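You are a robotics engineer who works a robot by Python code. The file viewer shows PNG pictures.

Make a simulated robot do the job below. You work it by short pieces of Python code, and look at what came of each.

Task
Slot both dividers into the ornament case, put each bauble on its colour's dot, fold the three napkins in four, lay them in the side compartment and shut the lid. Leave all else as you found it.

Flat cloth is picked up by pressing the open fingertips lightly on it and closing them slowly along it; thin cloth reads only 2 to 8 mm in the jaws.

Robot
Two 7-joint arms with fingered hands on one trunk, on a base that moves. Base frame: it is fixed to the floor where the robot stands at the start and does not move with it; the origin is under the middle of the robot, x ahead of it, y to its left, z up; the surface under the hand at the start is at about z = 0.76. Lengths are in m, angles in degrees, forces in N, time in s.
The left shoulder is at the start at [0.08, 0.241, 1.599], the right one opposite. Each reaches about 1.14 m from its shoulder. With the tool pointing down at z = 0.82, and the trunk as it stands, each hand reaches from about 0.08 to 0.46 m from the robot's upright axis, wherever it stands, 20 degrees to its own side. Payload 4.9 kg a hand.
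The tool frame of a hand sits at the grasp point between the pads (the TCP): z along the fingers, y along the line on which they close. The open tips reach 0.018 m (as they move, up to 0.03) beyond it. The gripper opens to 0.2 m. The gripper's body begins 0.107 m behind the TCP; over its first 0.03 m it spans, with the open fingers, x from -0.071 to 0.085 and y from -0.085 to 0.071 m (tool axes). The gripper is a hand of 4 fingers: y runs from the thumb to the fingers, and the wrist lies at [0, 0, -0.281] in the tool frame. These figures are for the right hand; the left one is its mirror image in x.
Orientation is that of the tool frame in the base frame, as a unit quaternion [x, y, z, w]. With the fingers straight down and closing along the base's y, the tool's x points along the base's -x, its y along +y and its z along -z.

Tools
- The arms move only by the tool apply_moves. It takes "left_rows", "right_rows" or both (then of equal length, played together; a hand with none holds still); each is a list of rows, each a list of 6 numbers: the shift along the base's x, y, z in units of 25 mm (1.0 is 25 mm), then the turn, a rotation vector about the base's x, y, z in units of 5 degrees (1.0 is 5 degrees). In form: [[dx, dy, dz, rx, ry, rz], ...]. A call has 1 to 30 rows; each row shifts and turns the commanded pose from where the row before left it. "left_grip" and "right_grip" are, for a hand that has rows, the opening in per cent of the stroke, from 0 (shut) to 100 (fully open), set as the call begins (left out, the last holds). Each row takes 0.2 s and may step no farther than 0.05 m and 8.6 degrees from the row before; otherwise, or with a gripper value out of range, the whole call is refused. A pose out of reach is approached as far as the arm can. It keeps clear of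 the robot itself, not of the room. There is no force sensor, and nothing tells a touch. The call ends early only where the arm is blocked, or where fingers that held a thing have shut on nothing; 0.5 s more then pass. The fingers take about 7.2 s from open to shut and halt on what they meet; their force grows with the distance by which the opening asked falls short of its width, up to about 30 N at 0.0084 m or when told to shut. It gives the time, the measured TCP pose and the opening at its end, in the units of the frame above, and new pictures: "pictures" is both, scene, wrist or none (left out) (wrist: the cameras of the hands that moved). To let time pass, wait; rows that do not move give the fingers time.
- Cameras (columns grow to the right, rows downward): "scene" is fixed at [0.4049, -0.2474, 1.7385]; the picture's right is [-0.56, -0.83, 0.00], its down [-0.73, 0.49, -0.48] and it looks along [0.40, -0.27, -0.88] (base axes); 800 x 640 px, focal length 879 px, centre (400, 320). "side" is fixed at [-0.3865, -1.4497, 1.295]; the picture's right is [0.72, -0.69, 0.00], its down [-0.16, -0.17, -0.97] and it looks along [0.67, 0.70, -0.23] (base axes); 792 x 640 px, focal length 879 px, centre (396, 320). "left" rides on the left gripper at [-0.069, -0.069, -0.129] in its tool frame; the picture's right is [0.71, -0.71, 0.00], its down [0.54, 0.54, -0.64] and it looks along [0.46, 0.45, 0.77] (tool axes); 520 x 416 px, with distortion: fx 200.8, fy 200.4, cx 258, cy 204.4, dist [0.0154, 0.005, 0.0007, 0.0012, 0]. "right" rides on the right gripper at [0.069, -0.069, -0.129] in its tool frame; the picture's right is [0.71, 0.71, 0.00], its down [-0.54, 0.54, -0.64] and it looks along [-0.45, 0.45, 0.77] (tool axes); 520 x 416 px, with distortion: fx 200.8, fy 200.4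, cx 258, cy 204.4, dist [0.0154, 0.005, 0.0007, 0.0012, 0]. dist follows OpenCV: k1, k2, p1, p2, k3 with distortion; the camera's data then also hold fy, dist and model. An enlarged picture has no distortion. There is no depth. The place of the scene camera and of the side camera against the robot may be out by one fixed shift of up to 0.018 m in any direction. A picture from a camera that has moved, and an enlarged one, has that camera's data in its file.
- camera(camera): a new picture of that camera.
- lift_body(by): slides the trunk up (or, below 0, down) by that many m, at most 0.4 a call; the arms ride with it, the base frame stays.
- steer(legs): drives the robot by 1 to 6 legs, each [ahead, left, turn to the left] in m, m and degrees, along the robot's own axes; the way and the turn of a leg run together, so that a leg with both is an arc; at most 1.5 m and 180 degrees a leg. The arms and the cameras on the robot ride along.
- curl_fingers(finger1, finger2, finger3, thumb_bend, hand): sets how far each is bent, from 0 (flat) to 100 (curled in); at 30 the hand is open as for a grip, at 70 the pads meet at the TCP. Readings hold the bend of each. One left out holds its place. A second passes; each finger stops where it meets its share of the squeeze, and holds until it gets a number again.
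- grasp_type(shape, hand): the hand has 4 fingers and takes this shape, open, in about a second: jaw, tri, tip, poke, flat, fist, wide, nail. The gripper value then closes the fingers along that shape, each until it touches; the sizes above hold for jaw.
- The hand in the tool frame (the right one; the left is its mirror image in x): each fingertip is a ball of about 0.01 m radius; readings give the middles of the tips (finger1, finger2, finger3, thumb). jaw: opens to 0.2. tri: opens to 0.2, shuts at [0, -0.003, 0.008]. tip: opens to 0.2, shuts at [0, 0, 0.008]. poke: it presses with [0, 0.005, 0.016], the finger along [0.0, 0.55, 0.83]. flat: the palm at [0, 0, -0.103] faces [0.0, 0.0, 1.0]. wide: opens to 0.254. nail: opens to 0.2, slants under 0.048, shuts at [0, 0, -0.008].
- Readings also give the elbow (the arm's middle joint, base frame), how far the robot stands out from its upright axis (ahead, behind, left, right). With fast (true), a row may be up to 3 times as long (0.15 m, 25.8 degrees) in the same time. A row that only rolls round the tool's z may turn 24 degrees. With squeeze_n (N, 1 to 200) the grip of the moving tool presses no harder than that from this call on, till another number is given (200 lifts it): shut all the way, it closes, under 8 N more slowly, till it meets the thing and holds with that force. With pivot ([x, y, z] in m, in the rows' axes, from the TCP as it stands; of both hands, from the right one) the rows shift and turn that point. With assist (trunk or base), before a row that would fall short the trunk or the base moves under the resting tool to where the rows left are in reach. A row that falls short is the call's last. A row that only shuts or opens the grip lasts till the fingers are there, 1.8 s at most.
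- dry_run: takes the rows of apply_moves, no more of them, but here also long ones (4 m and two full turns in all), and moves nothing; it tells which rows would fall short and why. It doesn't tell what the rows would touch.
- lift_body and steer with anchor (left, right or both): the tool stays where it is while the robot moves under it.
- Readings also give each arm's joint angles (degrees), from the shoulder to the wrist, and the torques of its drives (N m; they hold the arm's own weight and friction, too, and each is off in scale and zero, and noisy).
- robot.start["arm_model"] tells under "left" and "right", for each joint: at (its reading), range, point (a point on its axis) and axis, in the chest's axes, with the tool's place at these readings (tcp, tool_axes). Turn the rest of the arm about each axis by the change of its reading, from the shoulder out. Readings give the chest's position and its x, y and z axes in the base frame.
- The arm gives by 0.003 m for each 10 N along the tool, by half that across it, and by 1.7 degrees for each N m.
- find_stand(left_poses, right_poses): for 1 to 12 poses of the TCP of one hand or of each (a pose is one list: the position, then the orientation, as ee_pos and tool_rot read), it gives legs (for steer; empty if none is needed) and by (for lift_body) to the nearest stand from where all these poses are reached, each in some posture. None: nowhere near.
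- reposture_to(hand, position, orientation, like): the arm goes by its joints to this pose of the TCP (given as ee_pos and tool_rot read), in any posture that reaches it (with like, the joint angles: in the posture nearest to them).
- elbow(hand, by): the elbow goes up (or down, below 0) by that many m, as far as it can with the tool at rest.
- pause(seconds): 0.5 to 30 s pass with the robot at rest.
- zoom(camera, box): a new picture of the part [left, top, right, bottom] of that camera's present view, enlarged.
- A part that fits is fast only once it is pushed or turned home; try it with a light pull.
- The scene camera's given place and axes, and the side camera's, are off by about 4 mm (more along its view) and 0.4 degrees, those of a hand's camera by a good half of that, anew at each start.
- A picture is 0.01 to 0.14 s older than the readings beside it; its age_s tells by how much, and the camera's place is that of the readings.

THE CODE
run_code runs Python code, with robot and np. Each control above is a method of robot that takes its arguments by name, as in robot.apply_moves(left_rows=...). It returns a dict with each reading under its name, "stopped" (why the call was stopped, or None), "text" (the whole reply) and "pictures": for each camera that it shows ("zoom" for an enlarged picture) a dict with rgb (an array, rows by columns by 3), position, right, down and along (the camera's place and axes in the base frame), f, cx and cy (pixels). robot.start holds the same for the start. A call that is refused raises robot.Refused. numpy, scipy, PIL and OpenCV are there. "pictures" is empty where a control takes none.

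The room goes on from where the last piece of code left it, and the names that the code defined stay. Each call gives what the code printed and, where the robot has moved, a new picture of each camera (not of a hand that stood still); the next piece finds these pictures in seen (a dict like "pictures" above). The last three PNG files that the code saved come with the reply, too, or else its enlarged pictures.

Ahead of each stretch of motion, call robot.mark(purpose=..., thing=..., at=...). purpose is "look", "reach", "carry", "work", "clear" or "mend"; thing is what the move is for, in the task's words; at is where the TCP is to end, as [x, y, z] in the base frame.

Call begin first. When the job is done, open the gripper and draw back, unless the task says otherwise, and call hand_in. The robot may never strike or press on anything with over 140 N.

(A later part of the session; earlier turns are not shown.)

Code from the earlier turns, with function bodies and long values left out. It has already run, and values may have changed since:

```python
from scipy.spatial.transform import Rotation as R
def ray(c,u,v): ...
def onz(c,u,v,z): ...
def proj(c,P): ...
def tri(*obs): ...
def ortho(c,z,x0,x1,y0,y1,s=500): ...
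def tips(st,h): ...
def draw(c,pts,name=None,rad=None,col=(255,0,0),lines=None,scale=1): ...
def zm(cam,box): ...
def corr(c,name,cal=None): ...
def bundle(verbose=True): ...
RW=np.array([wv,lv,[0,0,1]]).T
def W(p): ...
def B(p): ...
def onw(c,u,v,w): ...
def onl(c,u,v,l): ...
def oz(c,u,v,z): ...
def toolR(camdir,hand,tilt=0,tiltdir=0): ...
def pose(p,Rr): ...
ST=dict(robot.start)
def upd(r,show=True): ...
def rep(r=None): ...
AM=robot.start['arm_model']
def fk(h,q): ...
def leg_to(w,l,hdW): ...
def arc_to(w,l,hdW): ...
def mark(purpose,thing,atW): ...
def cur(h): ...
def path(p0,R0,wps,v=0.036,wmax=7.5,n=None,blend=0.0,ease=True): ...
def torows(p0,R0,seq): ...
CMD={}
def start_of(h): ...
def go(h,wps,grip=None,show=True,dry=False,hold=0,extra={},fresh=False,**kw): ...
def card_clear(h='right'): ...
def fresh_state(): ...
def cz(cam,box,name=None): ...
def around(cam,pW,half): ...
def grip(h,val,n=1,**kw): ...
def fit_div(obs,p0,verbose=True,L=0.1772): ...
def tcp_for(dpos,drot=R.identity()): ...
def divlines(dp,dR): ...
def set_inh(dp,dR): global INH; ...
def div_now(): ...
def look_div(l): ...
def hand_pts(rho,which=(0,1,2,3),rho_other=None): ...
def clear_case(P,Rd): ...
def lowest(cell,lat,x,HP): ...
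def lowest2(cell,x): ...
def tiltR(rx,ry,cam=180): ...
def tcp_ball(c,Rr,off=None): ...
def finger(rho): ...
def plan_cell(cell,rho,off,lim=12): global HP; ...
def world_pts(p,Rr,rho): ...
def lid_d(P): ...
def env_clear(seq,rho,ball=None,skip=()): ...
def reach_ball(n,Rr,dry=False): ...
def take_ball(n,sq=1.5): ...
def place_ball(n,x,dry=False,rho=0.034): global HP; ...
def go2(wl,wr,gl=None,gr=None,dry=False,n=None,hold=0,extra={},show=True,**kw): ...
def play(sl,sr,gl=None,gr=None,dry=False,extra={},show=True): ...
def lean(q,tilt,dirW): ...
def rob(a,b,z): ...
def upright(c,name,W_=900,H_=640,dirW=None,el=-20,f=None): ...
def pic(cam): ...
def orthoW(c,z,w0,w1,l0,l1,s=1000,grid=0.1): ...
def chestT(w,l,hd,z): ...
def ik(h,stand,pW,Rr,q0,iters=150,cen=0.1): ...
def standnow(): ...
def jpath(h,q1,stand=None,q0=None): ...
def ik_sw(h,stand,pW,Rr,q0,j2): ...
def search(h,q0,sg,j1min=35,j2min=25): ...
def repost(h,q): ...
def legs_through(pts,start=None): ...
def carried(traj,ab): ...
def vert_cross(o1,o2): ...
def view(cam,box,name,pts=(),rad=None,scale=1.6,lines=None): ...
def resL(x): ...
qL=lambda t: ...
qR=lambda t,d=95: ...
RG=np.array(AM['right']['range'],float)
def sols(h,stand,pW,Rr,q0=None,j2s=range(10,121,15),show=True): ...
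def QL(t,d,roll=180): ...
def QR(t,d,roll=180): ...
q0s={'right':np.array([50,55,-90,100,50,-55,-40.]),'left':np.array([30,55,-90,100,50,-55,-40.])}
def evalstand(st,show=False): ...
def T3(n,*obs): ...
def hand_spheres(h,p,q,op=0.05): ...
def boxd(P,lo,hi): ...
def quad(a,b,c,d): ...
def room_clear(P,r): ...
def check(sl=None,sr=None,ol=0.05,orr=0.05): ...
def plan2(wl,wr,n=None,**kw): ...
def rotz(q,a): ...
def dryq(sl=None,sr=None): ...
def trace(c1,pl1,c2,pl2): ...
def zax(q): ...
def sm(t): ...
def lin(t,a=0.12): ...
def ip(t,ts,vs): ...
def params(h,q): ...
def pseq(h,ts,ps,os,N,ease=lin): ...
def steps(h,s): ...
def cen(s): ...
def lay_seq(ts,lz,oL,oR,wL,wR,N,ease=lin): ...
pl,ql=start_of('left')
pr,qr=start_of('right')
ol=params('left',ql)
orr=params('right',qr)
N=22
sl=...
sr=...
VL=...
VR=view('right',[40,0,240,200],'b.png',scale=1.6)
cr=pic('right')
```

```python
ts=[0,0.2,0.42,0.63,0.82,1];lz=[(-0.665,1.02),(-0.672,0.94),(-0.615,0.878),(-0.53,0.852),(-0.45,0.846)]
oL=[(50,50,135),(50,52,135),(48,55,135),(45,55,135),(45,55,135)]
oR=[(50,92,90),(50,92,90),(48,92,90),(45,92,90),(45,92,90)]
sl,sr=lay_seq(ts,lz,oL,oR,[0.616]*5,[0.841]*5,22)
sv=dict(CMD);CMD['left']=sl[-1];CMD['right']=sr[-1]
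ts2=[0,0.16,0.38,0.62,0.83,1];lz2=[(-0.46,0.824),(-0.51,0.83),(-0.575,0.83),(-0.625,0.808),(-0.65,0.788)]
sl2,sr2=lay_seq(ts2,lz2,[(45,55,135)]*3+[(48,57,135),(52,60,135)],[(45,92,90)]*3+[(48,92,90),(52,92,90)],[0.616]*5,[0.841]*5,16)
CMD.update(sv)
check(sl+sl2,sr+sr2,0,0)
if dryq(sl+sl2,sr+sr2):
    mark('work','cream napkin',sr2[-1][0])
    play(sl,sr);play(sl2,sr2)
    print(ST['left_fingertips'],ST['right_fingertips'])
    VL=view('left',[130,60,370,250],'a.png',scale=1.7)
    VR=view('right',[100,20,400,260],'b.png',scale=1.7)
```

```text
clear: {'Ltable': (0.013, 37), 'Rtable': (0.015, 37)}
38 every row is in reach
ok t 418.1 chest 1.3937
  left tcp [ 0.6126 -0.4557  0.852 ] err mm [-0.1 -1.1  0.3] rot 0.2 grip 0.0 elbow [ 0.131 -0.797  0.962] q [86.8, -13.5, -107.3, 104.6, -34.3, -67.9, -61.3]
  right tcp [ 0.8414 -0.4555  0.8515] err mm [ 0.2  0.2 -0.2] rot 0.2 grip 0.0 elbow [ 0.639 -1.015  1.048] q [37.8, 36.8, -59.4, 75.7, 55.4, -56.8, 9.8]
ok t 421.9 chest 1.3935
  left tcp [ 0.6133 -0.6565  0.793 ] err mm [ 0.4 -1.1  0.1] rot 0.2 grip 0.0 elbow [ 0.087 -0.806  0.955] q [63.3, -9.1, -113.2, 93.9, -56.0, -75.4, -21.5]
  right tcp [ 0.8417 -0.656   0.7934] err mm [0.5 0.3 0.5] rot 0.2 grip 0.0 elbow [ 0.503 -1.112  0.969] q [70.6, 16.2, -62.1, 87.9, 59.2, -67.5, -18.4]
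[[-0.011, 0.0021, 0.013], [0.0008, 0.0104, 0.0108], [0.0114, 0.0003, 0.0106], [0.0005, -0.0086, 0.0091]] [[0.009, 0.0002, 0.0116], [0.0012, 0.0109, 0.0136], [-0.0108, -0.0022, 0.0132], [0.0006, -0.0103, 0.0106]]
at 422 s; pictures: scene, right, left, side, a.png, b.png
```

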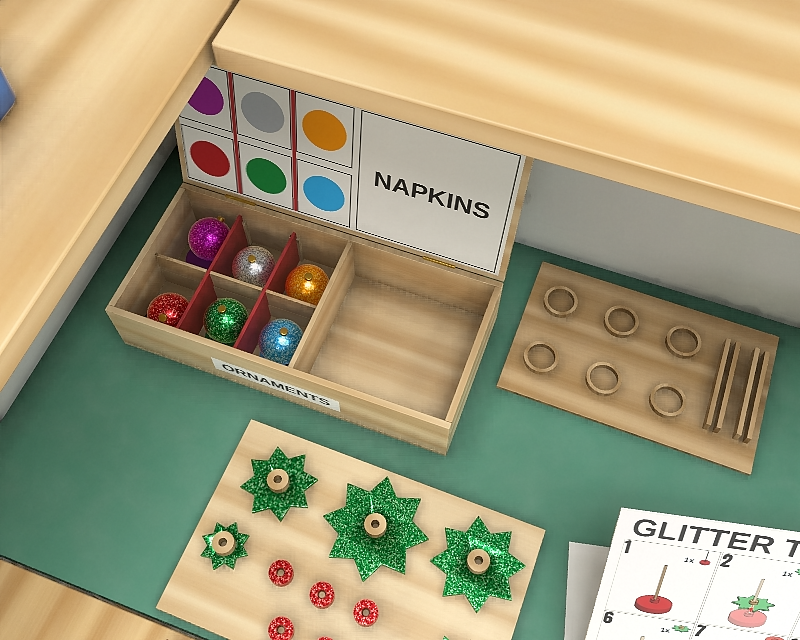

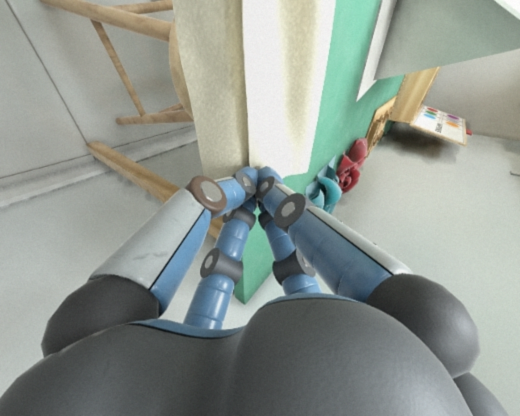

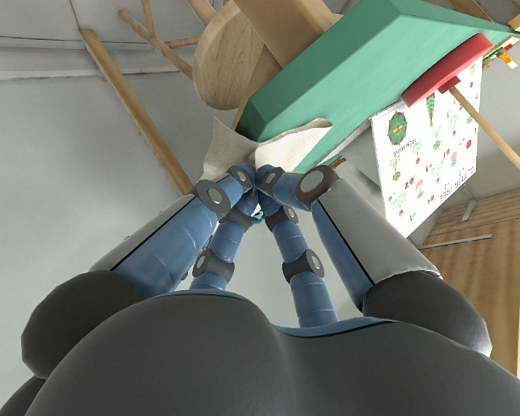

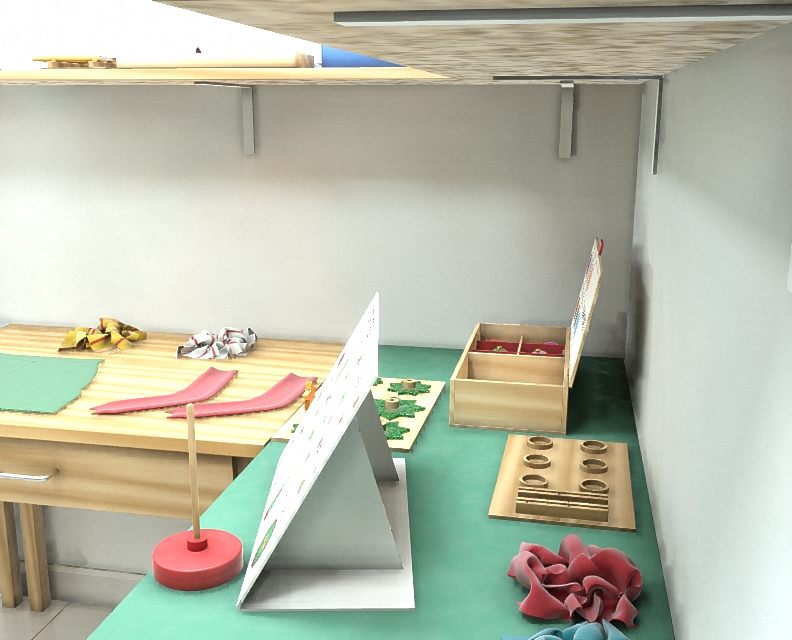

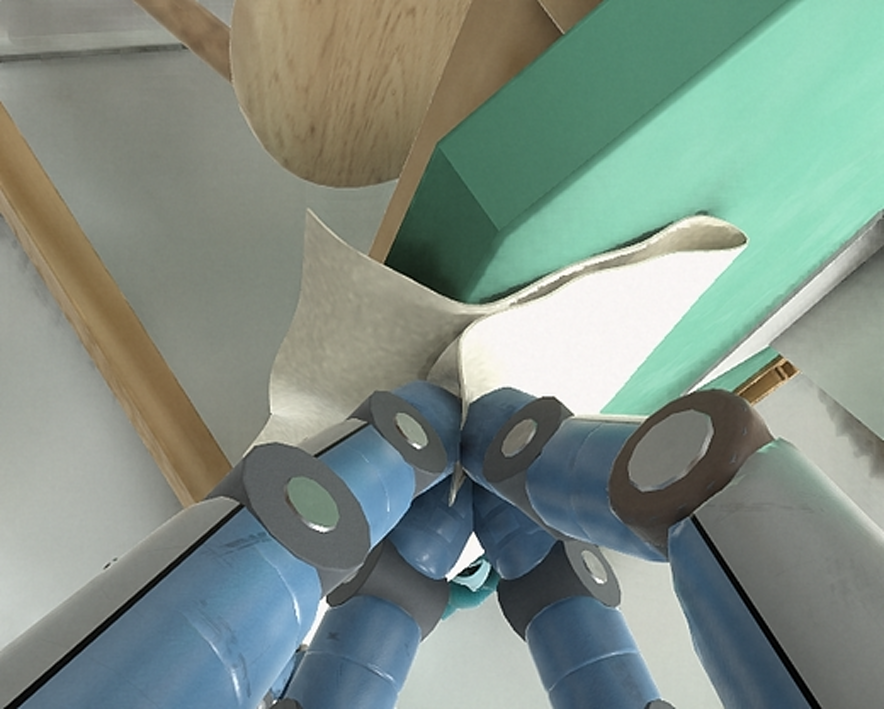

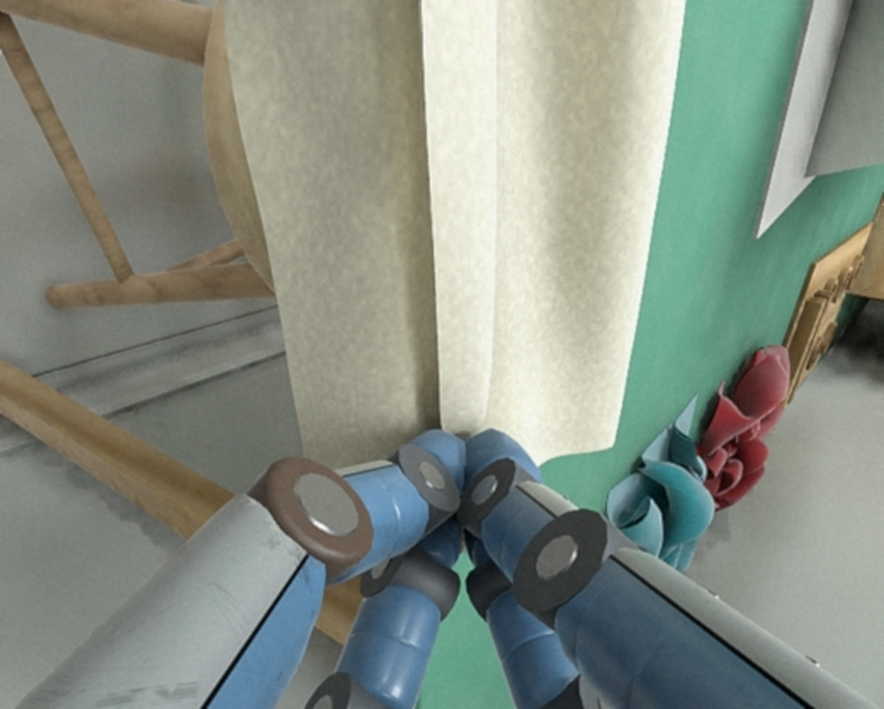

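```python
def arcs(c,pl_,w,show=True):
    P=np.array([onw(c,u,v,w) for u,v in pl_]);d=np.r_[0,np.cumsum(np.linalg.norm(np.diff(P,axis=0),axis=1))]
    print(w);print(np.c_[P[:,1:],d].round(3).T)
pl_=[(308,208),(350,245),(400,275),(450,298),(480,304),(540,285),(600,257),(660,232),(700,215),(730,222),(747,238),(735,246),(680,250),(610,265),(540,298),(480,318),(462,340),(463,400),(457,470),(452,505)]
for w in(0.59,0.597): arcs(VL,pl_,w)
print([oz(VR,u,v,0.768).round(3) for u,v in[(685,0),(650,240),(614,446)]])
print([onl(VR,u,v,-0.66).round(3) for u,v in[(225,30),(275,290),(302,455)]])
print([oz(VR,u,v,0.785).round(3) for u,v in[(420,0),(432,240),(440,420),(497,0),(495,240)]])
```

```text
0.59
[[-0.668 -0.665 -0.659 -0.652 -0.646 -0.629 -0.608 -0.584 -0.566 -0.557 -0.555 -0.562 -0.582 -0.607 -0.631 -0.648 -0.655 -0.663 -0.673 -0.678]
 [ 0.735  0.745  0.754  0.761  0.765  0.765  0.763  0.762  0.761  0.766  0.772  0.773  0.768  0.766  0.768  0.767  0.77   0.782  0.793  0.798]
 [ 0.     0.01   0.021  0.032  0.038  0.055  0.077  0.101  0.119  0.129  0.135  0.142  0.162  0.187  0.212  0.229  0.237  0.251  0.266  0.273]]
0.597
[[-0.663 -0.66  -0.653 -0.646 -0.64  -0.622 -0.599 -0.574 -0.554 -0.545 -0.543 -0.55  -0.571 -0.598 -0.624 -0.642 -0.65  -0.658 -0.669 -0.674]
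 [ 0.729  0.74   0.749  0.758  0.761  0.761  0.76   0.758  0.757  0.762  0.769  0.77   0.765  0.763  0.764  0.764  0.767  0.779  0.791  0.797]
 [ 0.     0.011  0.022  0.034  0.041  0.059  0.082  0.107  0.126  0.137  0.144  0.151  0.173  0.2    0.226  0.244  0.252  0.267  0.283  0.291]]
[array([ 0.729, -0.511,  0.768]), array([ 0.801, -0.501,  0.768]), array([ 0.899, -0.496,  0.768])]
[array([ 0.742, -0.66 ,  0.729]), array([ 0.795, -0.66 ,  0.731]), array([ 0.845, -0.66 ,  0.73 ])]
[array([ 0.738, -0.66 ,  0.785]), array([ 0.775, -0.658,  0.785]), array([ 0.817, -0.656,  0.785]), array([ 0.737, -0.639,  0.785]), array([ 0.778, -0.636,  0.785])]
at 422 s; pictures: none, as the robot has not moved
```

```python
def jac(h,q):
    m=AM[h];pts=np.array(m['point'],float);ax=np.array(m['axis'],float);Rr=np.eye(3);t=np.zeros(3);P=[];A=[]
    for i in range(7):
        a=ax[i]/np.linalg.norm(ax[i]);P.append(Rr@pts[i]+t);A.append(Rr@a)
        Ri=R.from_rotvec(a*np.radians(q[i]-m['at'][i])).as_matrix();t=Rr@(pts[i]-Ri@pts[i])+t;Rr=Rr@Ri
    tc=Rr@np.array(m['tcp'])+t;P=np.array(P);A=np.array(A)
    return np.vstack([np.cross(A,tc-P).T,A.T]),tc,Rr@np.array(m['tool_axes']).T,P
def simarm(h,q,seq,stand=None,wts=np.ones(7),k=0.0,qref=None,sub=3):
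    stand=stand or standnow();c,Rc=chestT(*stand);q=np.array(q,float);out=[]
    for p,Rr in seq:
        pt=Rc.T@(np.array(p)-c);Rt=Rc.T@RW.T@Rr.as_matrix()
        for it in range(sub):
            J,t,Rm,P=jac(h,q);e=np.r_[pt-t,R.from_matrix(Rt@Rm.T).as_rotvec()]/(sub-it)
            Jw=J*wts;Ji=Jw.T@np.linalg.inv(Jw@Jw.T+1e-5*np.eye(6));dq=np.degrees(wts*(Ji@e))
            if k: dq+=(np.eye(7)-(wts[:,None]*Ji)@J)@(k*(qref-q))
            q=np.clip(q+dq,RG[:,0],RG[:,1])
        out.append(q.copy())
    return np.array(out),c+Rc@jac(h,q)[3][3]
def ps_(h,ts,ps,os,N):
    return pseq(h,ts,ps,os,N)
cases=[('right',[38.8,19.8,-8.5,67.4,94.4,-95,42.1],ps_('right',[0,0.6,1],[(0.865,-0.70,0.93),(0.70,-0.70,0.945),(0.625,-0.635,0.95)],[(92,108,0),(95,60,0),(98,35,0)],14),[78.3,-61.8,-35.4,110.2,102.0,-48.3,-10.0]),
('right',[80.0,-51.6,-47.3,103.7,104.9,-36.1,-30.6],ps_('right',[0,0.35,0.7,1],[(0.692,-0.584,0.948),(0.775,-0.615,1.0),(0.828,-0.63,1.045),(0.838,-0.627,1.06)],[(98,35,20),(88,65,35),(68,86,65),(50,92,88)],22),[61.2,33.5,-56.9,110.6,61.1,-81.9,18.0]),
('left',[66.0,-5.7,-114.3,101.3,-43.5,-78.4,-32.5],ps_('left',[0,0.4,1],[(0.609,-0.64,0.8085),(0.655,-0.585,0.93),(0.715,-0.53,1.17)],[(45,55,135),(52,52,135),(65,45,135)],18),[90.1,-38.9,-117.5,117.8,-48.1,-63.1,-87.4]),
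('left',[90.1,-38.9,-117.5,117.8,-48.1,-63.1,-87.4],ps_('left',[0,1],[(0.715,-0.53,1.17),(0.70,-0.52,1.17)],[(65,45,135),(40,45,220)],14),[98.6,-59.2,-115.5,112.1,-56.8,-83.4,-18.3]),
('left',[76.0,39.0,-127.6,121.9,-30.5,-29.4,16.6],ps_('left',[0,0.5,1],[(0.60,-0.555,0.98),(0.63,-0.60,0.97),(0.705,-0.625,0.96)],[(80,8,180),(90,25,180),(102,40,180)],11),[72.0,-4.9,-120.1,86.7,-111.8,-46.1,58.3])]
for h,q0,seq,q1 in cases:
    print(simarm(h,q0,seq)[0][-1].round(0),q1)
```

```text
[ 66. -54. -39. 110. 116. -35. -16.] [78.3, -61.8, -35.4, 110.2, 102.0, -48.3, -10.0]
[ 61.  34. -58. 109.  62. -81.  18.] [61.2, 33.5, -56.9, 110.6, 61.1, -81.9, 18.0]
[  96.  -34. -126.  117.  -46.  -68.  -83.] [90.1, -38.9, -117.5, 117.8, -48.1, -63.1, -87.4]
[  96.  -66. -107.  111.  -62.  -74.  -23.] [98.6, -59.2, -115.5, 112.1, -56.8, -83.4, -18.3]
[  91.   -3. -141.   86. -109.  -47.   57.] [72.0, -4.9, -120.1, 86.7, -111.8, -46.1, 58.3]
at 422 s; pictures: none, as the robot has not moved
```

```python
pl,ql=start_of('left');pr,qr=start_of('right');ol=params('left',ql);orr=params('right',qr)
def show_sim(h,seq,q0=None):
    Qs,e=simarm(h,ST[h+'_joint angles'] if q0 is None else q0,seq);m=np.minimum(Qs-RG[:,0],RG[:,1]-Qs)
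    print(h,'end',Qs[-1].round(0),'elbow',e.round(2),'min margin',m.min(0).round(0),'J2 range',Qs[:,1].min().round(0),Qs[:,1].max().round(0));return Qs[-1]
N=18
sl=pseq('left',[0,0.25,0.55,1],[pl,(0.598,-0.685,0.803),(0.585,-0.655,0.86),(0.612,-0.578,0.84)],[ol,ol,(32,55,130),(0.01,50,130)],N)
sr=pseq('right',[0,0.25,0.6,1],[pr,(0.843,-0.695,0.80),(0.74,-0.735,0.785),(0.62,-0.705,0.755)],[orr,orr,(72,88,90),(88,85,90)],N)
print(steps('left',sl),steps('right',sr));check(sl,sr,0.05,0.07);dryq(sl,sr)
a=show_sim('left',sl);b=show_sim('right',sr)
```

```text
(np.float64(0.019), np.float64(6.0)) (np.float64(0.026), np.float64(4.9))
clear: {'Ltable': (0.017, 0), 'Rtable': (0.019, 0), 'LR': (0.066, 10)}
18 every row is in reach
left end [ 107.  -37. -115.   90.  -35. -105.  -87.] elbow [ 0.29 -0.84  1.05] min margin [  0.  29.  32.  37. 108.  10.  85.] J2 range -37.0 -7.0
right end [ 91. -29. -32.  87.  69. -94. -72.] elbow [ 0.25 -0.93  0.99] min margin [ 15.  37.  85.  53.  95.  21. 100.] J2 range -29.0 17.0
at 422 s; pictures: scene, side
```

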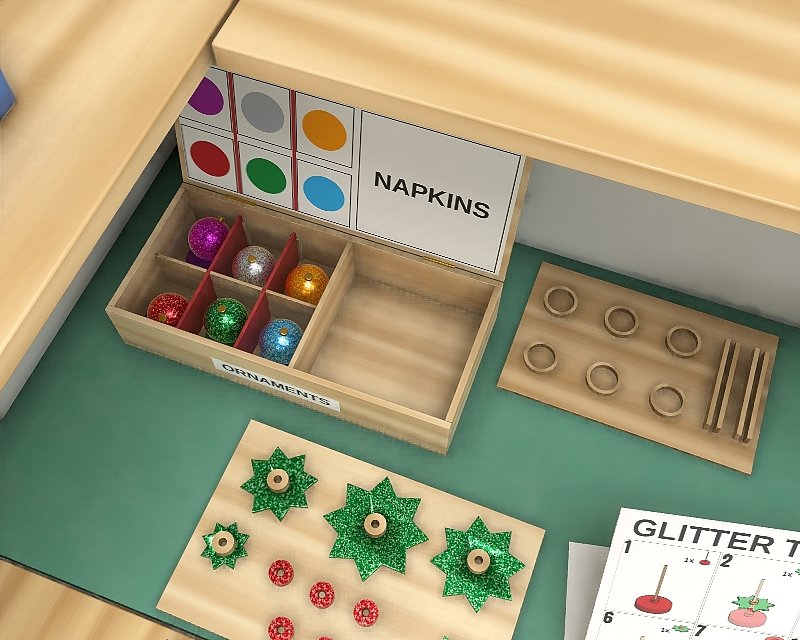

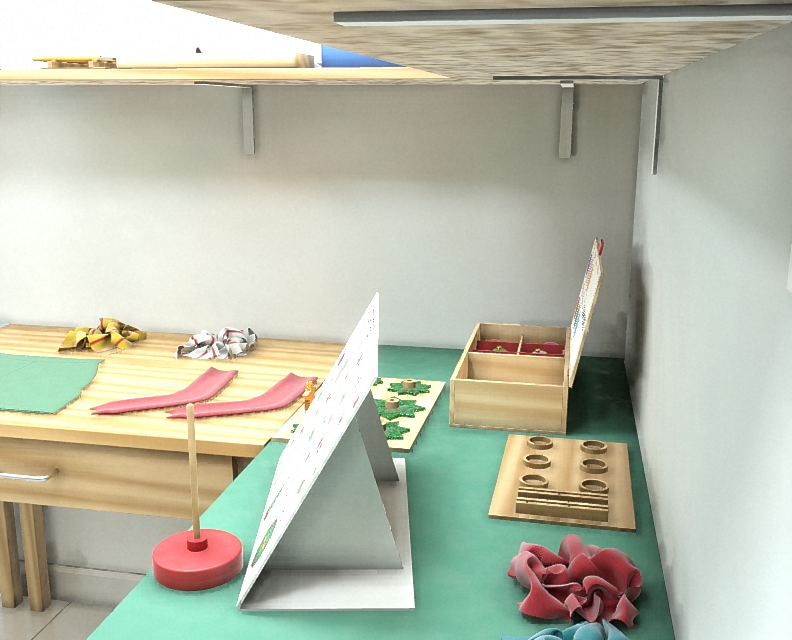

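```python
st=standnow()
s1=pseq('left',[0,0.5,1],[pl,(0.598,-0.685,0.805),(0.575,-0.68,0.89)],[ol,ol,(45,55,135)],8)
qa,e=simarm('left',ST['left_joint angles'],s1);qa=qa[-1];print(qa.round(0),e.round(2))
for zt in(0.86,0.90):
  for qq,e,m in sols('left',st,(0.612,-0.578,zt),toolR(180,'left'),q0=np.array([20,55,-80,90,50,-85,0.]),j2s=(45,60)):
    dev,sink,T,E=jpath('left',qq,q0=qa);print(round(dev,3),round(sink,3),T[::4].round(2).tolist())
```

```text
[  59.   -5. -113.  113.  -44.  -91.  -36.] [ 0.08 -0.78  0.95]
    [  18.   45.  -75.   92.   44. -102.  -26.] elbow [ 0.22 -0.47  1.08] margin 13.0 j 6
    [ 20.  60. -92.  92.  60. -89. -16.] elbow [ 0.23 -0.41  1.17] margin 26.0 j 6
0.14 0.114 [[0.57, -0.68, 0.89], [0.55, -0.66, 0.8], [0.53, -0.62, 0.75], [0.54, -0.59, 0.75], [0.57, -0.57, 0.79], [0.61, -0.58, 0.86]]
0.152 0.129 [[0.57, -0.68, 0.89], [0.56, -0.67, 0.8], [0.54, -0.64, 0.74], [0.54, -0.6, 0.73], [0.57, -0.57, 0.78], [0.61, -0.58, 0.86]]
    [  16.   45.  -71.   95.   44. -107.  -26.] elbow [ 0.22 -0.47  1.09] margin 8.0 j 6
    [ 20.  60. -88.  95.  60. -94. -15.] elbow [ 0.23 -0.41  1.17] margin 21.0 j 6
0.151 0.128 [[0.57, -0.68, 0.89], [0.55, -0.65, 0.81], [0.53, -0.62, 0.77], [0.54, -0.58, 0.77], [0.57, -0.56, 0.82], [0.61, -0.58, 0.9]]
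0.158 0.141 [[0.57, -0.68, 0.89], [0.55, -0.66, 0.8], [0.54, -0.63, 0.75], [0.54, -0.59, 0.76], [0.57, -0.57, 0.81], [0.61, -0.58, 0.9]]
at 422 s; pictures: none, as the robot has not moved
```

```python
s1=pseq('left',[0,0.5,1],[pl,(0.598,-0.685,0.805),(0.58,-0.68,0.86)],[ol,ol,(45,55,135)],7)
r1=pseq('right',[0,0.5,1],[pr,(0.843,-0.69,0.80),(0.83,-0.725,0.80)],[orr,orr,(58,90,90)],7)
qa=simarm('left',ST['left_joint angles'],s1)[0][-1];qb=simarm('right',ST['right_joint angles'],r1)[0][-1];print(qa.round(0),qb.round(0))
mid=((0.59,-0.64,0.875),QL(32,52,132))
for qq,e,m in sols('left',st,*mid,q0=qa,j2s=(20,30,40)):
    dev,sink,T,E=jpath('left',qq,q0=qa);print(round(dev,3),round(sink,3))
    s2=path(np.array(mid[0]),mid[1],[((0.614,-0.578,0.83),toolR(180,'left'))]);show_sim('left',s2,qq)
for qq,e,m in sols('right',st,*r1[-1],q0=qb,j2s=(35,50,60)):
    r2=path(np.array(r1[-1][0]),r1[-1][1],[((0.62,-0.705,0.755),QR(88,85,90))]);show_sim('right',r2,qq)
```

```text
[  58.   -4. -113.  109.  -44.  -89.  -32.] [ 83.   7. -60.  91.  61. -76. -30.]
    [ 103.   -7. -147.  112.  -29.  -96.  -50.] elbow [ 0.11 -0.77  0.95] margin 0.0 j 3
0.004 0.001
left end [ 107.  -30. -127.   90.  -25. -108.  -80.] elbow [ 0.26 -0.83  1.02] min margin [  0.  36.   1.  36. 137.   7.  92.] J2 range -30.0 -9.0
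    [  96.   35. -102.   91.   85.  -47.  -20.] elbow [ 0.54 -1.25  1.02] margin 11.0 j 1
    [  89.   50. -114.   91.  102.  -30.  -21.] elbow [ 0.62 -1.29  1.1 ] margin 18.0 j 1
    [  82.   60. -122.   91.  123.  -18.  -33.] elbow [ 0.67 -1.29  1.15] margin 25.0 j 1
right end [ 107.   34. -147.   88.  160.  -35. -101.] elbow [ 0.48 -1.27  1.01] min margin [ 0. 90.  0. 53.  4. 69. 71.] J2 range 29.0 34.0
right end [ 107.   34. -147.   88.  160.  -35. -101.] elbow [ 0.48 -1.27  1.01] min margin [ 0. 77.  0. 53.  4. 80. 71.] J2 range 33.0 47.0
right end [ 107.   34. -147.   88.  161.  -35. -101.] elbow [ 0.48 -1.27  1.01] min margin [ 0. 67.  0. 53.  3. 80. 71.] J2 range 33.0 57.0
at 422 s; pictures: none, as the robot has not moved
```

```python
def evalK(st,KR_,KL_,show=False):
    res=[]
    for h,K in(('right',KR_),('left',KL_)):
        for nm,p,q in K:
            qq,e,P=ik(h,st,p,q,q0s[h],iters=30,cen=0.3)
            m=np.minimum(qq-RG[:,0],RG[:,1]-qq)[:6];sc=m.min()-e*30
            res.append((round(sc),h[0]+nm))
            if show: print(h,nm,qq.round(0),'e',round(e,2),'elbow',P[3].round(2),'m',m.min().round(0))
    return sorted(res)[:3]
FB_R=[('p',(0.612,-0.661,0.755),QR(86,88,135)),('e',(0.85,-0.66,0.785),QR(75,85,0)),('u',(0.80,-0.661,0.755),QR(86,88,0))]
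FB_L=[('p',(0.614,-0.578,0.782),toolR(180,'left')),('e',(0.85,-0.57,0.79),QL(35,0,180))]
BF_R=[('p',(0.85,-0.661,0.755),QR(86,78,90)),('e',(0.612,-0.66,0.785),QR(60,75,200)),('u',(0.69,-0.661,0.755),QR(86,85,180))]
BF_L=[('p',(0.845,-0.57,0.782),toolR(180,'left')),('e',(0.612,-0.57,0.79),QL(35,0,180))]
for w,l,hd in[(0.134,-0.964,44),(0.134,-0.964,32),(0.134,-1.02,36),(0.2,-1.03,34),(0.2,-0.97,30),(0.2,-0.97,20),(0.25,-1.05,28)]:
    for z in(1.39,1.3):
        print((w,l,hd,z),'FB',evalK((w,l,hd,z),FB_R,FB_L),'BF',evalK((w,l,hd,z),BF_R,BF_L))
```

```text
(0.134, -0.964, 44, 1.39) FB [(-19, 'rp'), (19, 'ru'), (21, 'lp')] BF [(-72, 'lp'), (-38, 'ru'), (4, 're')]
(0.134, -0.964, 44, 1.3) FB [(-14, 'rp'), (12, 'lp'), (12, 'ru')] BF [(-7, 'lp'), (-1, 'ru'), (8, 're')]
(0.134, -0.964, 32, 1.39) FB [(7, 'rp'), (27, 'lp'), (53, 'ru')] BF [(12, 're'), (12, 'ru'), (26, 'le')]
(0.134, -0.964, 32, 1.3) FB [(5, 'rp'), (18, 'lp'), (47, 'le')] BF [(9, 'ru'), (17, 're'), (25, 'le')]
(0.134, -1.02, 36, 1.39) FB [(9, 'rp'), (30, 'lp'), (54, 'ru')] BF [(-24, 'lp'), (14, 'rp'), (16, 're')]
(0.134, -1.02, 36, 1.3) FB [(6, 'rp'), (20, 'lp'), (47, 'le')] BF [(11, 'ru'), (21, 're'), (30, 'lp')]
(0.2, -1.03, 34, 1.39) FB [(5, 'rp'), (28, 'lp'), (60, 'le')] BF [(9, 'ru'), (14, 're'), (20, 'le')]
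(0.2, -1.03, 34, 1.3) FB [(4, 'rp'), (23, 'lp'), (49, 'le')] BF [(9, 'ru'), (18, 're'), (23, 'le')]
(0.2, -0.97, 30, 1.39) FB [(6, 'rp'), (31, 'lp'), (54, 'le')] BF [(7, 'ru'), (8, 're'), (16, 'le')]
(0.2, -0.97, 30, 1.3) FB [(1, 'rp'), (23, 'lp'), (43, 'le')] BF [(6, 'ru'), (12, 're'), (17, 'le')]
(0.2, -0.97, 20, 1.39) FB [(12, 'rp'), (27, 'lp'), (49, 'le')] BF [(9, 'le'), (15, 're'), (27, 'ru')]
(0.2, -0.97, 20, 1.3) FB [(10, 'rp'), (27, 'lp'), (41, 'le')] BF [(12, 'le'), (20, 're'), (23, 'ru')]
(0.25, -1.05, 28, 1.39) FB [(15, 'rp'), (30, 'lp'), (51, 'le')] BF [(11, 'le'), (18, 're'), (23, 'ru')]
(0.25, -1.05, 28, 1.3) FB [(12, 'rp'), (30, 'lp'), (44, 'le')] BF [(16, 'le'), (20, 'ru'), (22, 're')]
at 422 s; pictures: none, as the robot has not moved
```

```python
ST2=(0.134,-0.964,29,1.393)
rel=((0.59,-0.675,0.85),QL(45,55,135))
qa=simarm('left',ST['left_joint angles'],path(pl,ql,[rel]))[0][-1];print(qa.round(0))
for stn in(st,):
  for mid in[((0.66,-0.62,0.88),QL(35,35,150)),((0.72,-0.60,0.88),QL(28,25,160)),((0.78,-0.58,0.87),QL(18,15,165))]:
    print(mid[0])
    for qq,e,m in sols('left',stn,*mid,q0=np.array([0,35,-50,90,20,-85,0.]),j2s=(25,35,45,55)):
        dev,sink,T,E=jpath('left',qq,q0=qa);print('      ',round(dev,3),round(sink,3),T[:,2].min().round(3))
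evalK(ST2,BF_R,BF_L,True)
```

```text
[  60.   -5. -113.  107.  -44.  -86.  -33.]
(0.66, -0.62, 0.88)
    [ 18.  25. -76. 107.  -3. -91. -23.] elbow [ 0.15 -0.58  0.99] margin 24.0 j 6
    [ 22.  35. -87. 107.   5. -91. -13.] elbow [ 0.17 -0.52  1.03] margin 24.0 j 6
    [ 21.  45. -95. 107.  12. -89.  -2.] elbow [ 0.2  -0.47  1.07] margin 26.0 j 6
    [  19.   55. -102.  107.   19.  -86.    9.] elbow [ 0.22 -0.43  1.13] margin 29.0 j 6
       0.063 0.043 0.807
       0.068 0.05 0.8
       0.072 0.056 0.794
       0.076 0.062 0.788
(0.72, -0.6, 0.88)
    [ -3.  25. -44.  96.   4. -89. -35.] elbow [ 0.21 -0.61  1.  ] margin 26.0 j 6
    [ 11.  35. -68.  96.  14. -87. -22.] elbow [ 0.21 -0.54  1.04] margin 28.0 j 6
    [ 15.  45. -81.  96.  23. -84. -12.] elbow [ 0.23 -0.48  1.08] margin 31.0 j 6
    [ 16.  55. -92.  96.  30. -79.  -2.] elbow [ 0.25 -0.44  1.14] margin 36.0 j 6
       0.11 0.074 0.776
       0.11 0.083 0.767
       0.113 0.09 0.76
       0.117 0.097 0.753
(0.78, -0.58, 0.87)
    [-33.  33.   0.  75.  -1. -91. -56.] elbow [ 0.3  -0.68  1.04] margin 24.0 j 6
    [-18.  35. -24.  75.  10. -90. -47.] elbow [ 0.29 -0.62  1.05] margin 25.0 j 6
    [ -0.  45. -59.  75.  29. -85. -32.] elbow [ 0.29 -0.53  1.09] margin 30.0 j 6
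    [  5.  55. -77.  75.  42. -78. -22.] elbow [ 0.3  -0.48  1.15] margin 37.0 j 6
       0.203 0.096 0.754
       0.188 0.116 0.734
       0.182 0.142 0.708
       0.185 0.156 0.694
right p [ 42.  20. -59.  54. 129. -45. -76.] e 0.03 elbow [ 0.5  -1.14  0.98] m 35.0
right e [  63.   46. -133.  108.  -19.  -27.   -3.] e 0.01 elbow [ 0.59 -1.28  1.07] m 14.0
right u [  89.   15. -112.   74.  125.  -40. -163.] e 0.01 elbow [ 0.41 -1.21  0.96] m 18.0
left p [ -2.  55. -55.  38.  42. -81. -41.] e 0.02 elbow [ 0.44 -0.57  1.16] m 34.0
left e [  61.   58. -123.  114.   20.  -52.    5.] e 0.0 elbow [ 0.12 -0.35  1.13] m 24.0
at 422 s; pictures: none, as the robot has not moved
```

```python
mark('clear','cream napkin',(0.845,-0.72,0.79))
go2([(pl+[0,-0.004,-0.006],None)],[(pr+[0,-0.004,-0.006],None)],n=2,hold=2,gl=12,gr=12)
pl,ql=start_of('left');pr,qr=start_of('right')
s1=pseq('left',[0,0.45,1],[pl,(0.594,-0.69,0.80),(0.59,-0.675,0.885)],[ol,ol,(45,55,135)],8)
r1=pseq('right',[0,0.45,1],[pr,(0.843,-0.695,0.795),(0.845,-0.725,0.785)],[orr,orr,(66,86,90)],8)
play(s1,r1,gl=30,gr=30)
VL=view('left',[60,0,400,272],'a.png',scale=1.7)
VR=view('right',[100,20,400,260],'b.png',scale=1.7)
```

```text
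ok t 423.5 chest 1.3935
  left tcp [ 0.6128 -0.6611  0.7877] err mm [-0.1 -1.6  0.8] rot 0.2 grip 0.0238 elbow [ 0.087 -0.808  0.955] q [62.9, -9.2, -113.1, 93.1, -56.3, -75.2, -20.7]
  right tcp [ 0.8415 -0.66    0.7871] err mm [0.2 0.3 0.2] rot 0.2 grip 0.0255 elbow [ 0.501 -1.113  0.968] q [71.0, 15.8, -62.0, 87.3, 59.3, -67.5, -19.5]
ok t 426.4 chest 1.3936
  left tcp [ 0.5902 -0.6764  0.886 ] err mm [ 0.2 -1.4  1. ] rot 0.2 grip 0.0595 elbow [ 0.081 -0.8    0.953] q [60.5, -7.9, -112.6, 111.4, -45.9, -87.8, -37.6]
  right tcp [ 0.8453 -0.7237  0.7852] err mm [0.3 1.3 0.2] rot 0.2 grip 0.0592 elbow [ 0.43  -1.096  0.95 ] q [84.9, 5.3, -58.0, 86.2, 69.1, -70.7, -37.1]
at 426 s; pictures: scene, right, left, side, a.png, b.png
```

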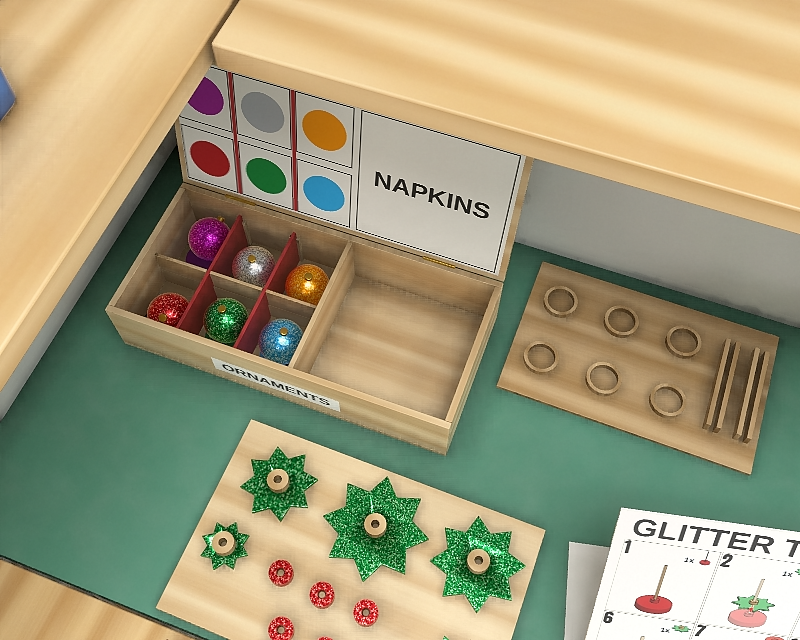

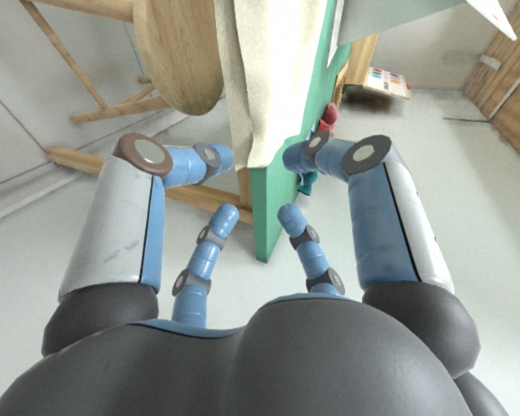

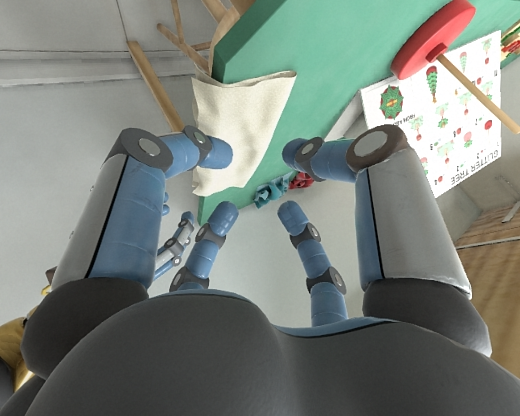

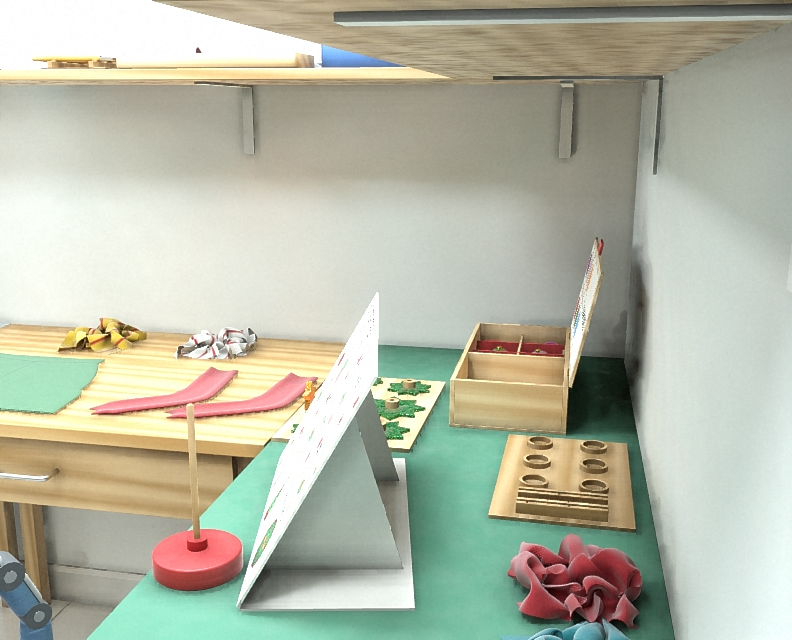

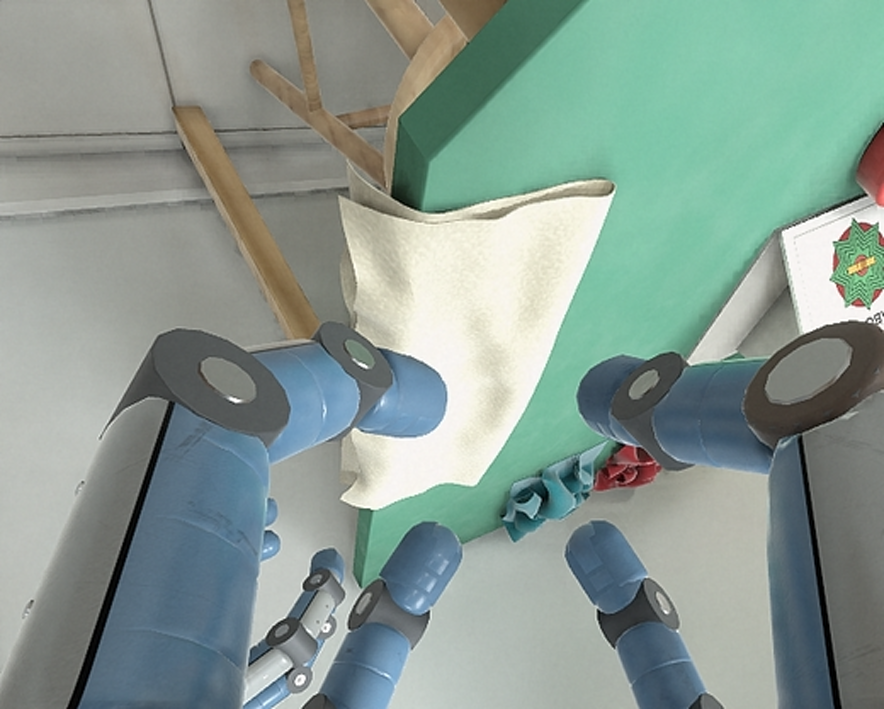

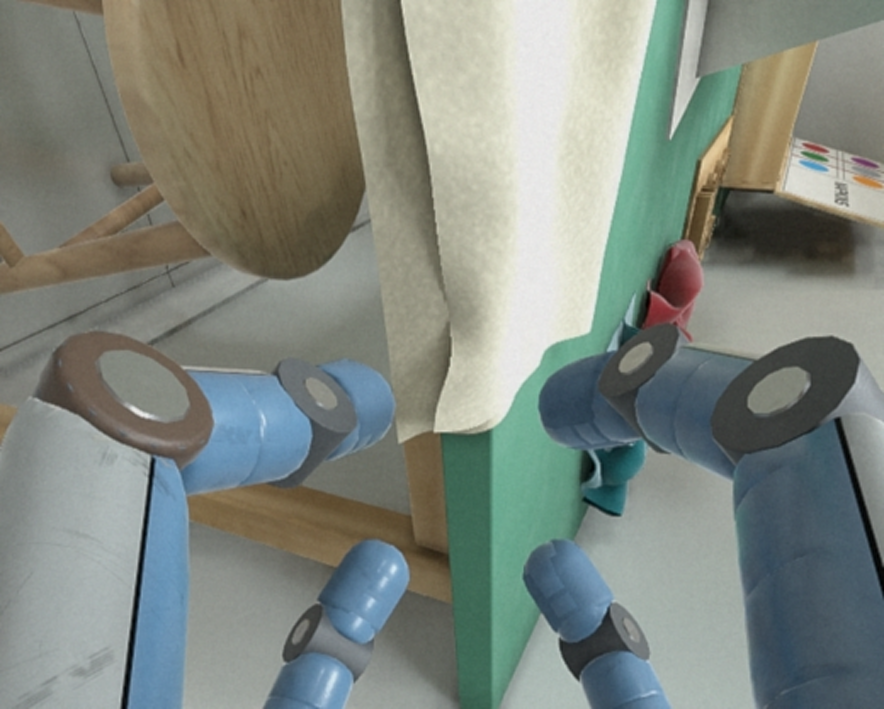

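```python
VL2=view('left',[170,150,270,230],'a.png',scale=1.6)
VR2=view('right',[215,110,315,190],'b.png',scale=1.6)
print(W(VL['position']),W(VR['position']))
T3('top back',(VL,341,500),(VR,436,431))
T3('fold back',(VL,478,484),(VR,590,331))
print([oz(VL,u,v,0.768).round(3) for u,v in[(614,187),(570,290),(520,410),(478,484),(430,488),(380,508),(430,220)]])
for l in(-0.65,-0.66,-0.67): print(l,onl(VR,399,443,l).round(3),onl(VR,370,240,l).round(3),onl(VR,342,0,l).round(3))
```

```text
[ 0.4549 -0.7504  0.9283] [ 0.739  -0.8341  0.8389]
top back [ 0.8613 -0.6673  0.7469] [1.1 1.1] d from L 0.305 R 0.07
fold back [ 0.8682 -0.5502  0.7738] [0.7 0.7] d from L 0.325 R 0.175
[array([ 0.59 , -0.551,  0.768]), array([ 0.65 , -0.547,  0.768]), array([ 0.767, -0.538,  0.768]), array([ 0.882, -0.544,  0.768]), array([ 0.849, -0.6  ,  0.768]), array([ 0.852, -0.645,  0.768]), array([ 0.595, -0.643,  0.768])]
-0.65 [ 0.885 -0.65   0.72 ] [ 0.803 -0.65   0.719] [ 0.743 -0.65   0.72 ]
-0.66 [ 0.877 -0.66   0.726] [ 0.8   -0.66   0.725] [ 0.743 -0.66   0.727]
-0.67 [ 0.869 -0.67   0.733] [ 0.796 -0.67   0.732] [ 0.743 -0.67   0.733]
at 426 s; pictures: a.png, b.png
```

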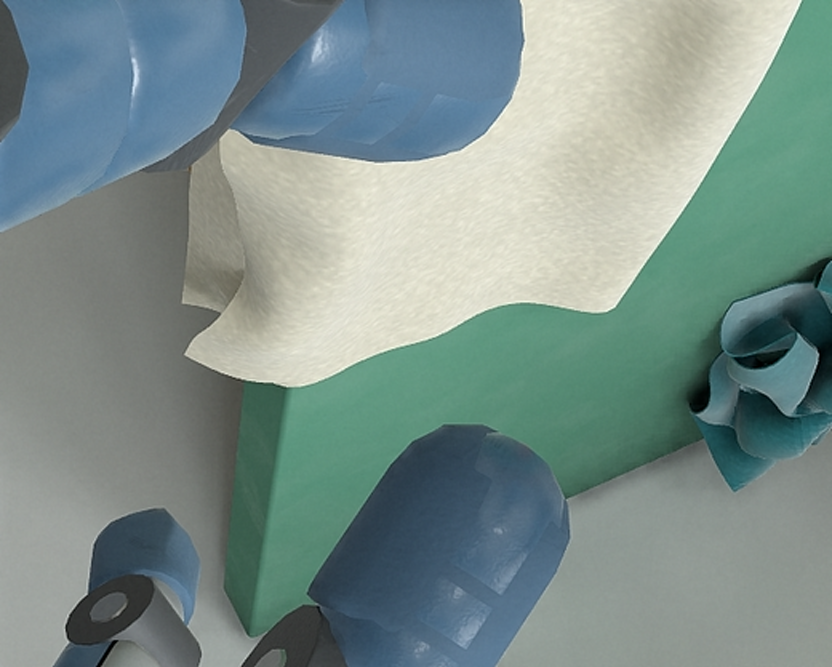

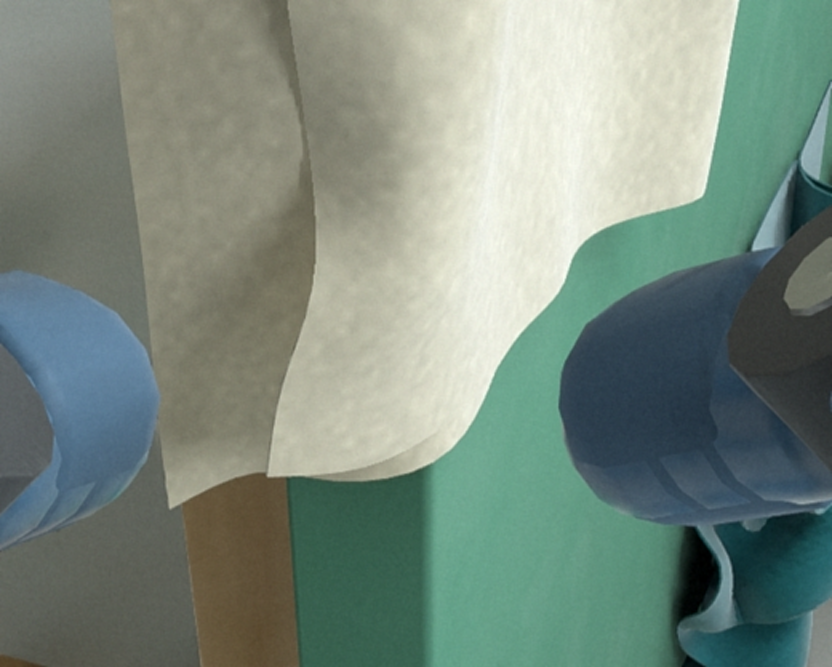

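```python
T3('bottom back',(VL2,183,303),(VR2,169,508))
print([oz(VR2,428,v,0.761).round(4) for v in(480,660)],[oz(VL2,u,v,0.761).round(4) for u,v in((288,392),(262,600))])
print([onl(VR2,288,v,-0.642).round(4) for v in(485,)],[onl(VR2,185,512,l).round(4) for l in(-0.63,-0.62,-0.61)])
st=standnow();mid=((0.645,-0.63,0.90),QL(36,38,148))
S=sols('left',st,*mid,q0=np.array([15,30,-70,105,0,-90,-20.]),j2s=(32,))
dev,sink,T,E=jpath('left',S[0][0]);print(dev,sink,T[:,2].min())
mark('reach','cream napkin',(0.845,-0.57,0.783))
if repost('left',S[0][0]):
    rep()
    r=upd(robot.steer(legs=[[0,0,-14.5]],anchor='both'),False);CMD.clear();print(r['stopped']);rep()
```

```text
bottom back [ 0.8784 -0.6582  0.7241] [1. 1.] d from L 0.331 R 0.095
[array([ 0.8732, -0.645 ,  0.761 ]), array([ 0.9064, -0.6452,  0.761 ])] [array([ 0.8708, -0.6462,  0.761 ]), array([ 1.0474, -0.645 ,  0.761 ])]
[array([ 0.8818, -0.642 ,  0.7366])] [array([ 0.901, -0.63 ,  0.71 ]), array([ 0.9089, -0.62  ,  0.7037]), array([ 0.9168, -0.61  ,  0.6974])]
    [ 21.  32. -85. 111.   0. -96. -14.] elbow [ 0.17 -0.54  1.02] margin 19.0 j 6
0.07089407348526738 0.05814705395994246 0.8314696756300566
t 429.5 base W [ 0.134 -0.964] hd 43.7 chest z 1.3935
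left tcp [ 0.6412 -0.6274  0.8989] grip 0.0595 elbow [ 0.161 -0.543  1.01 ] q [20.8, 30.5, -84.1, 111.5, -1.1, -96.5, -15.5]
right tcp [ 0.8448 -0.7242  0.7849] grip 0.0592 elbow [ 0.429 -1.095  0.95 ] q [85.2, 5.0, -57.9, 86.4, 69.0, -71.0, -37.3]
t 429.5 base W [ 0.134 -0.964] hd 43.7 chest z 1.3935
left tcp [ 0.6412 -0.6274  0.8989] grip 0.0595 elbow [ 0.161 -0.543  1.01 ] q [20.8, 30.5, -84.1, 111.5, -1.1, -96.5, -15.5]
right tcp [ 0.8448 -0.7242  0.7849] grip 0.0592 elbow [ 0.429 -1.095  0.95 ] q [85.2, 5.0, -57.9, 86.4, 69.0, -71.0, -37.3]
None
t 432.2 base W [ 0.133 -0.963] hd 29.1 chest z 1.3932
left tcp [ 0.6424 -0.6295  0.8987] grip 0.0595 elbow [ 0.169 -0.538  0.988] q [47.9, 25.7, -96.4, 120.6, -6.1, -99.1, -17.1]
right tcp [ 0.8459 -0.7274  0.785 ] grip 0.0592 elbow [ 0.466 -1.182  0.97 ] q [62.0, 16.8, -65.4, 78.8, 78.7, -56.6, -33.2]
at 432 s; pictures: scene, left, side
```

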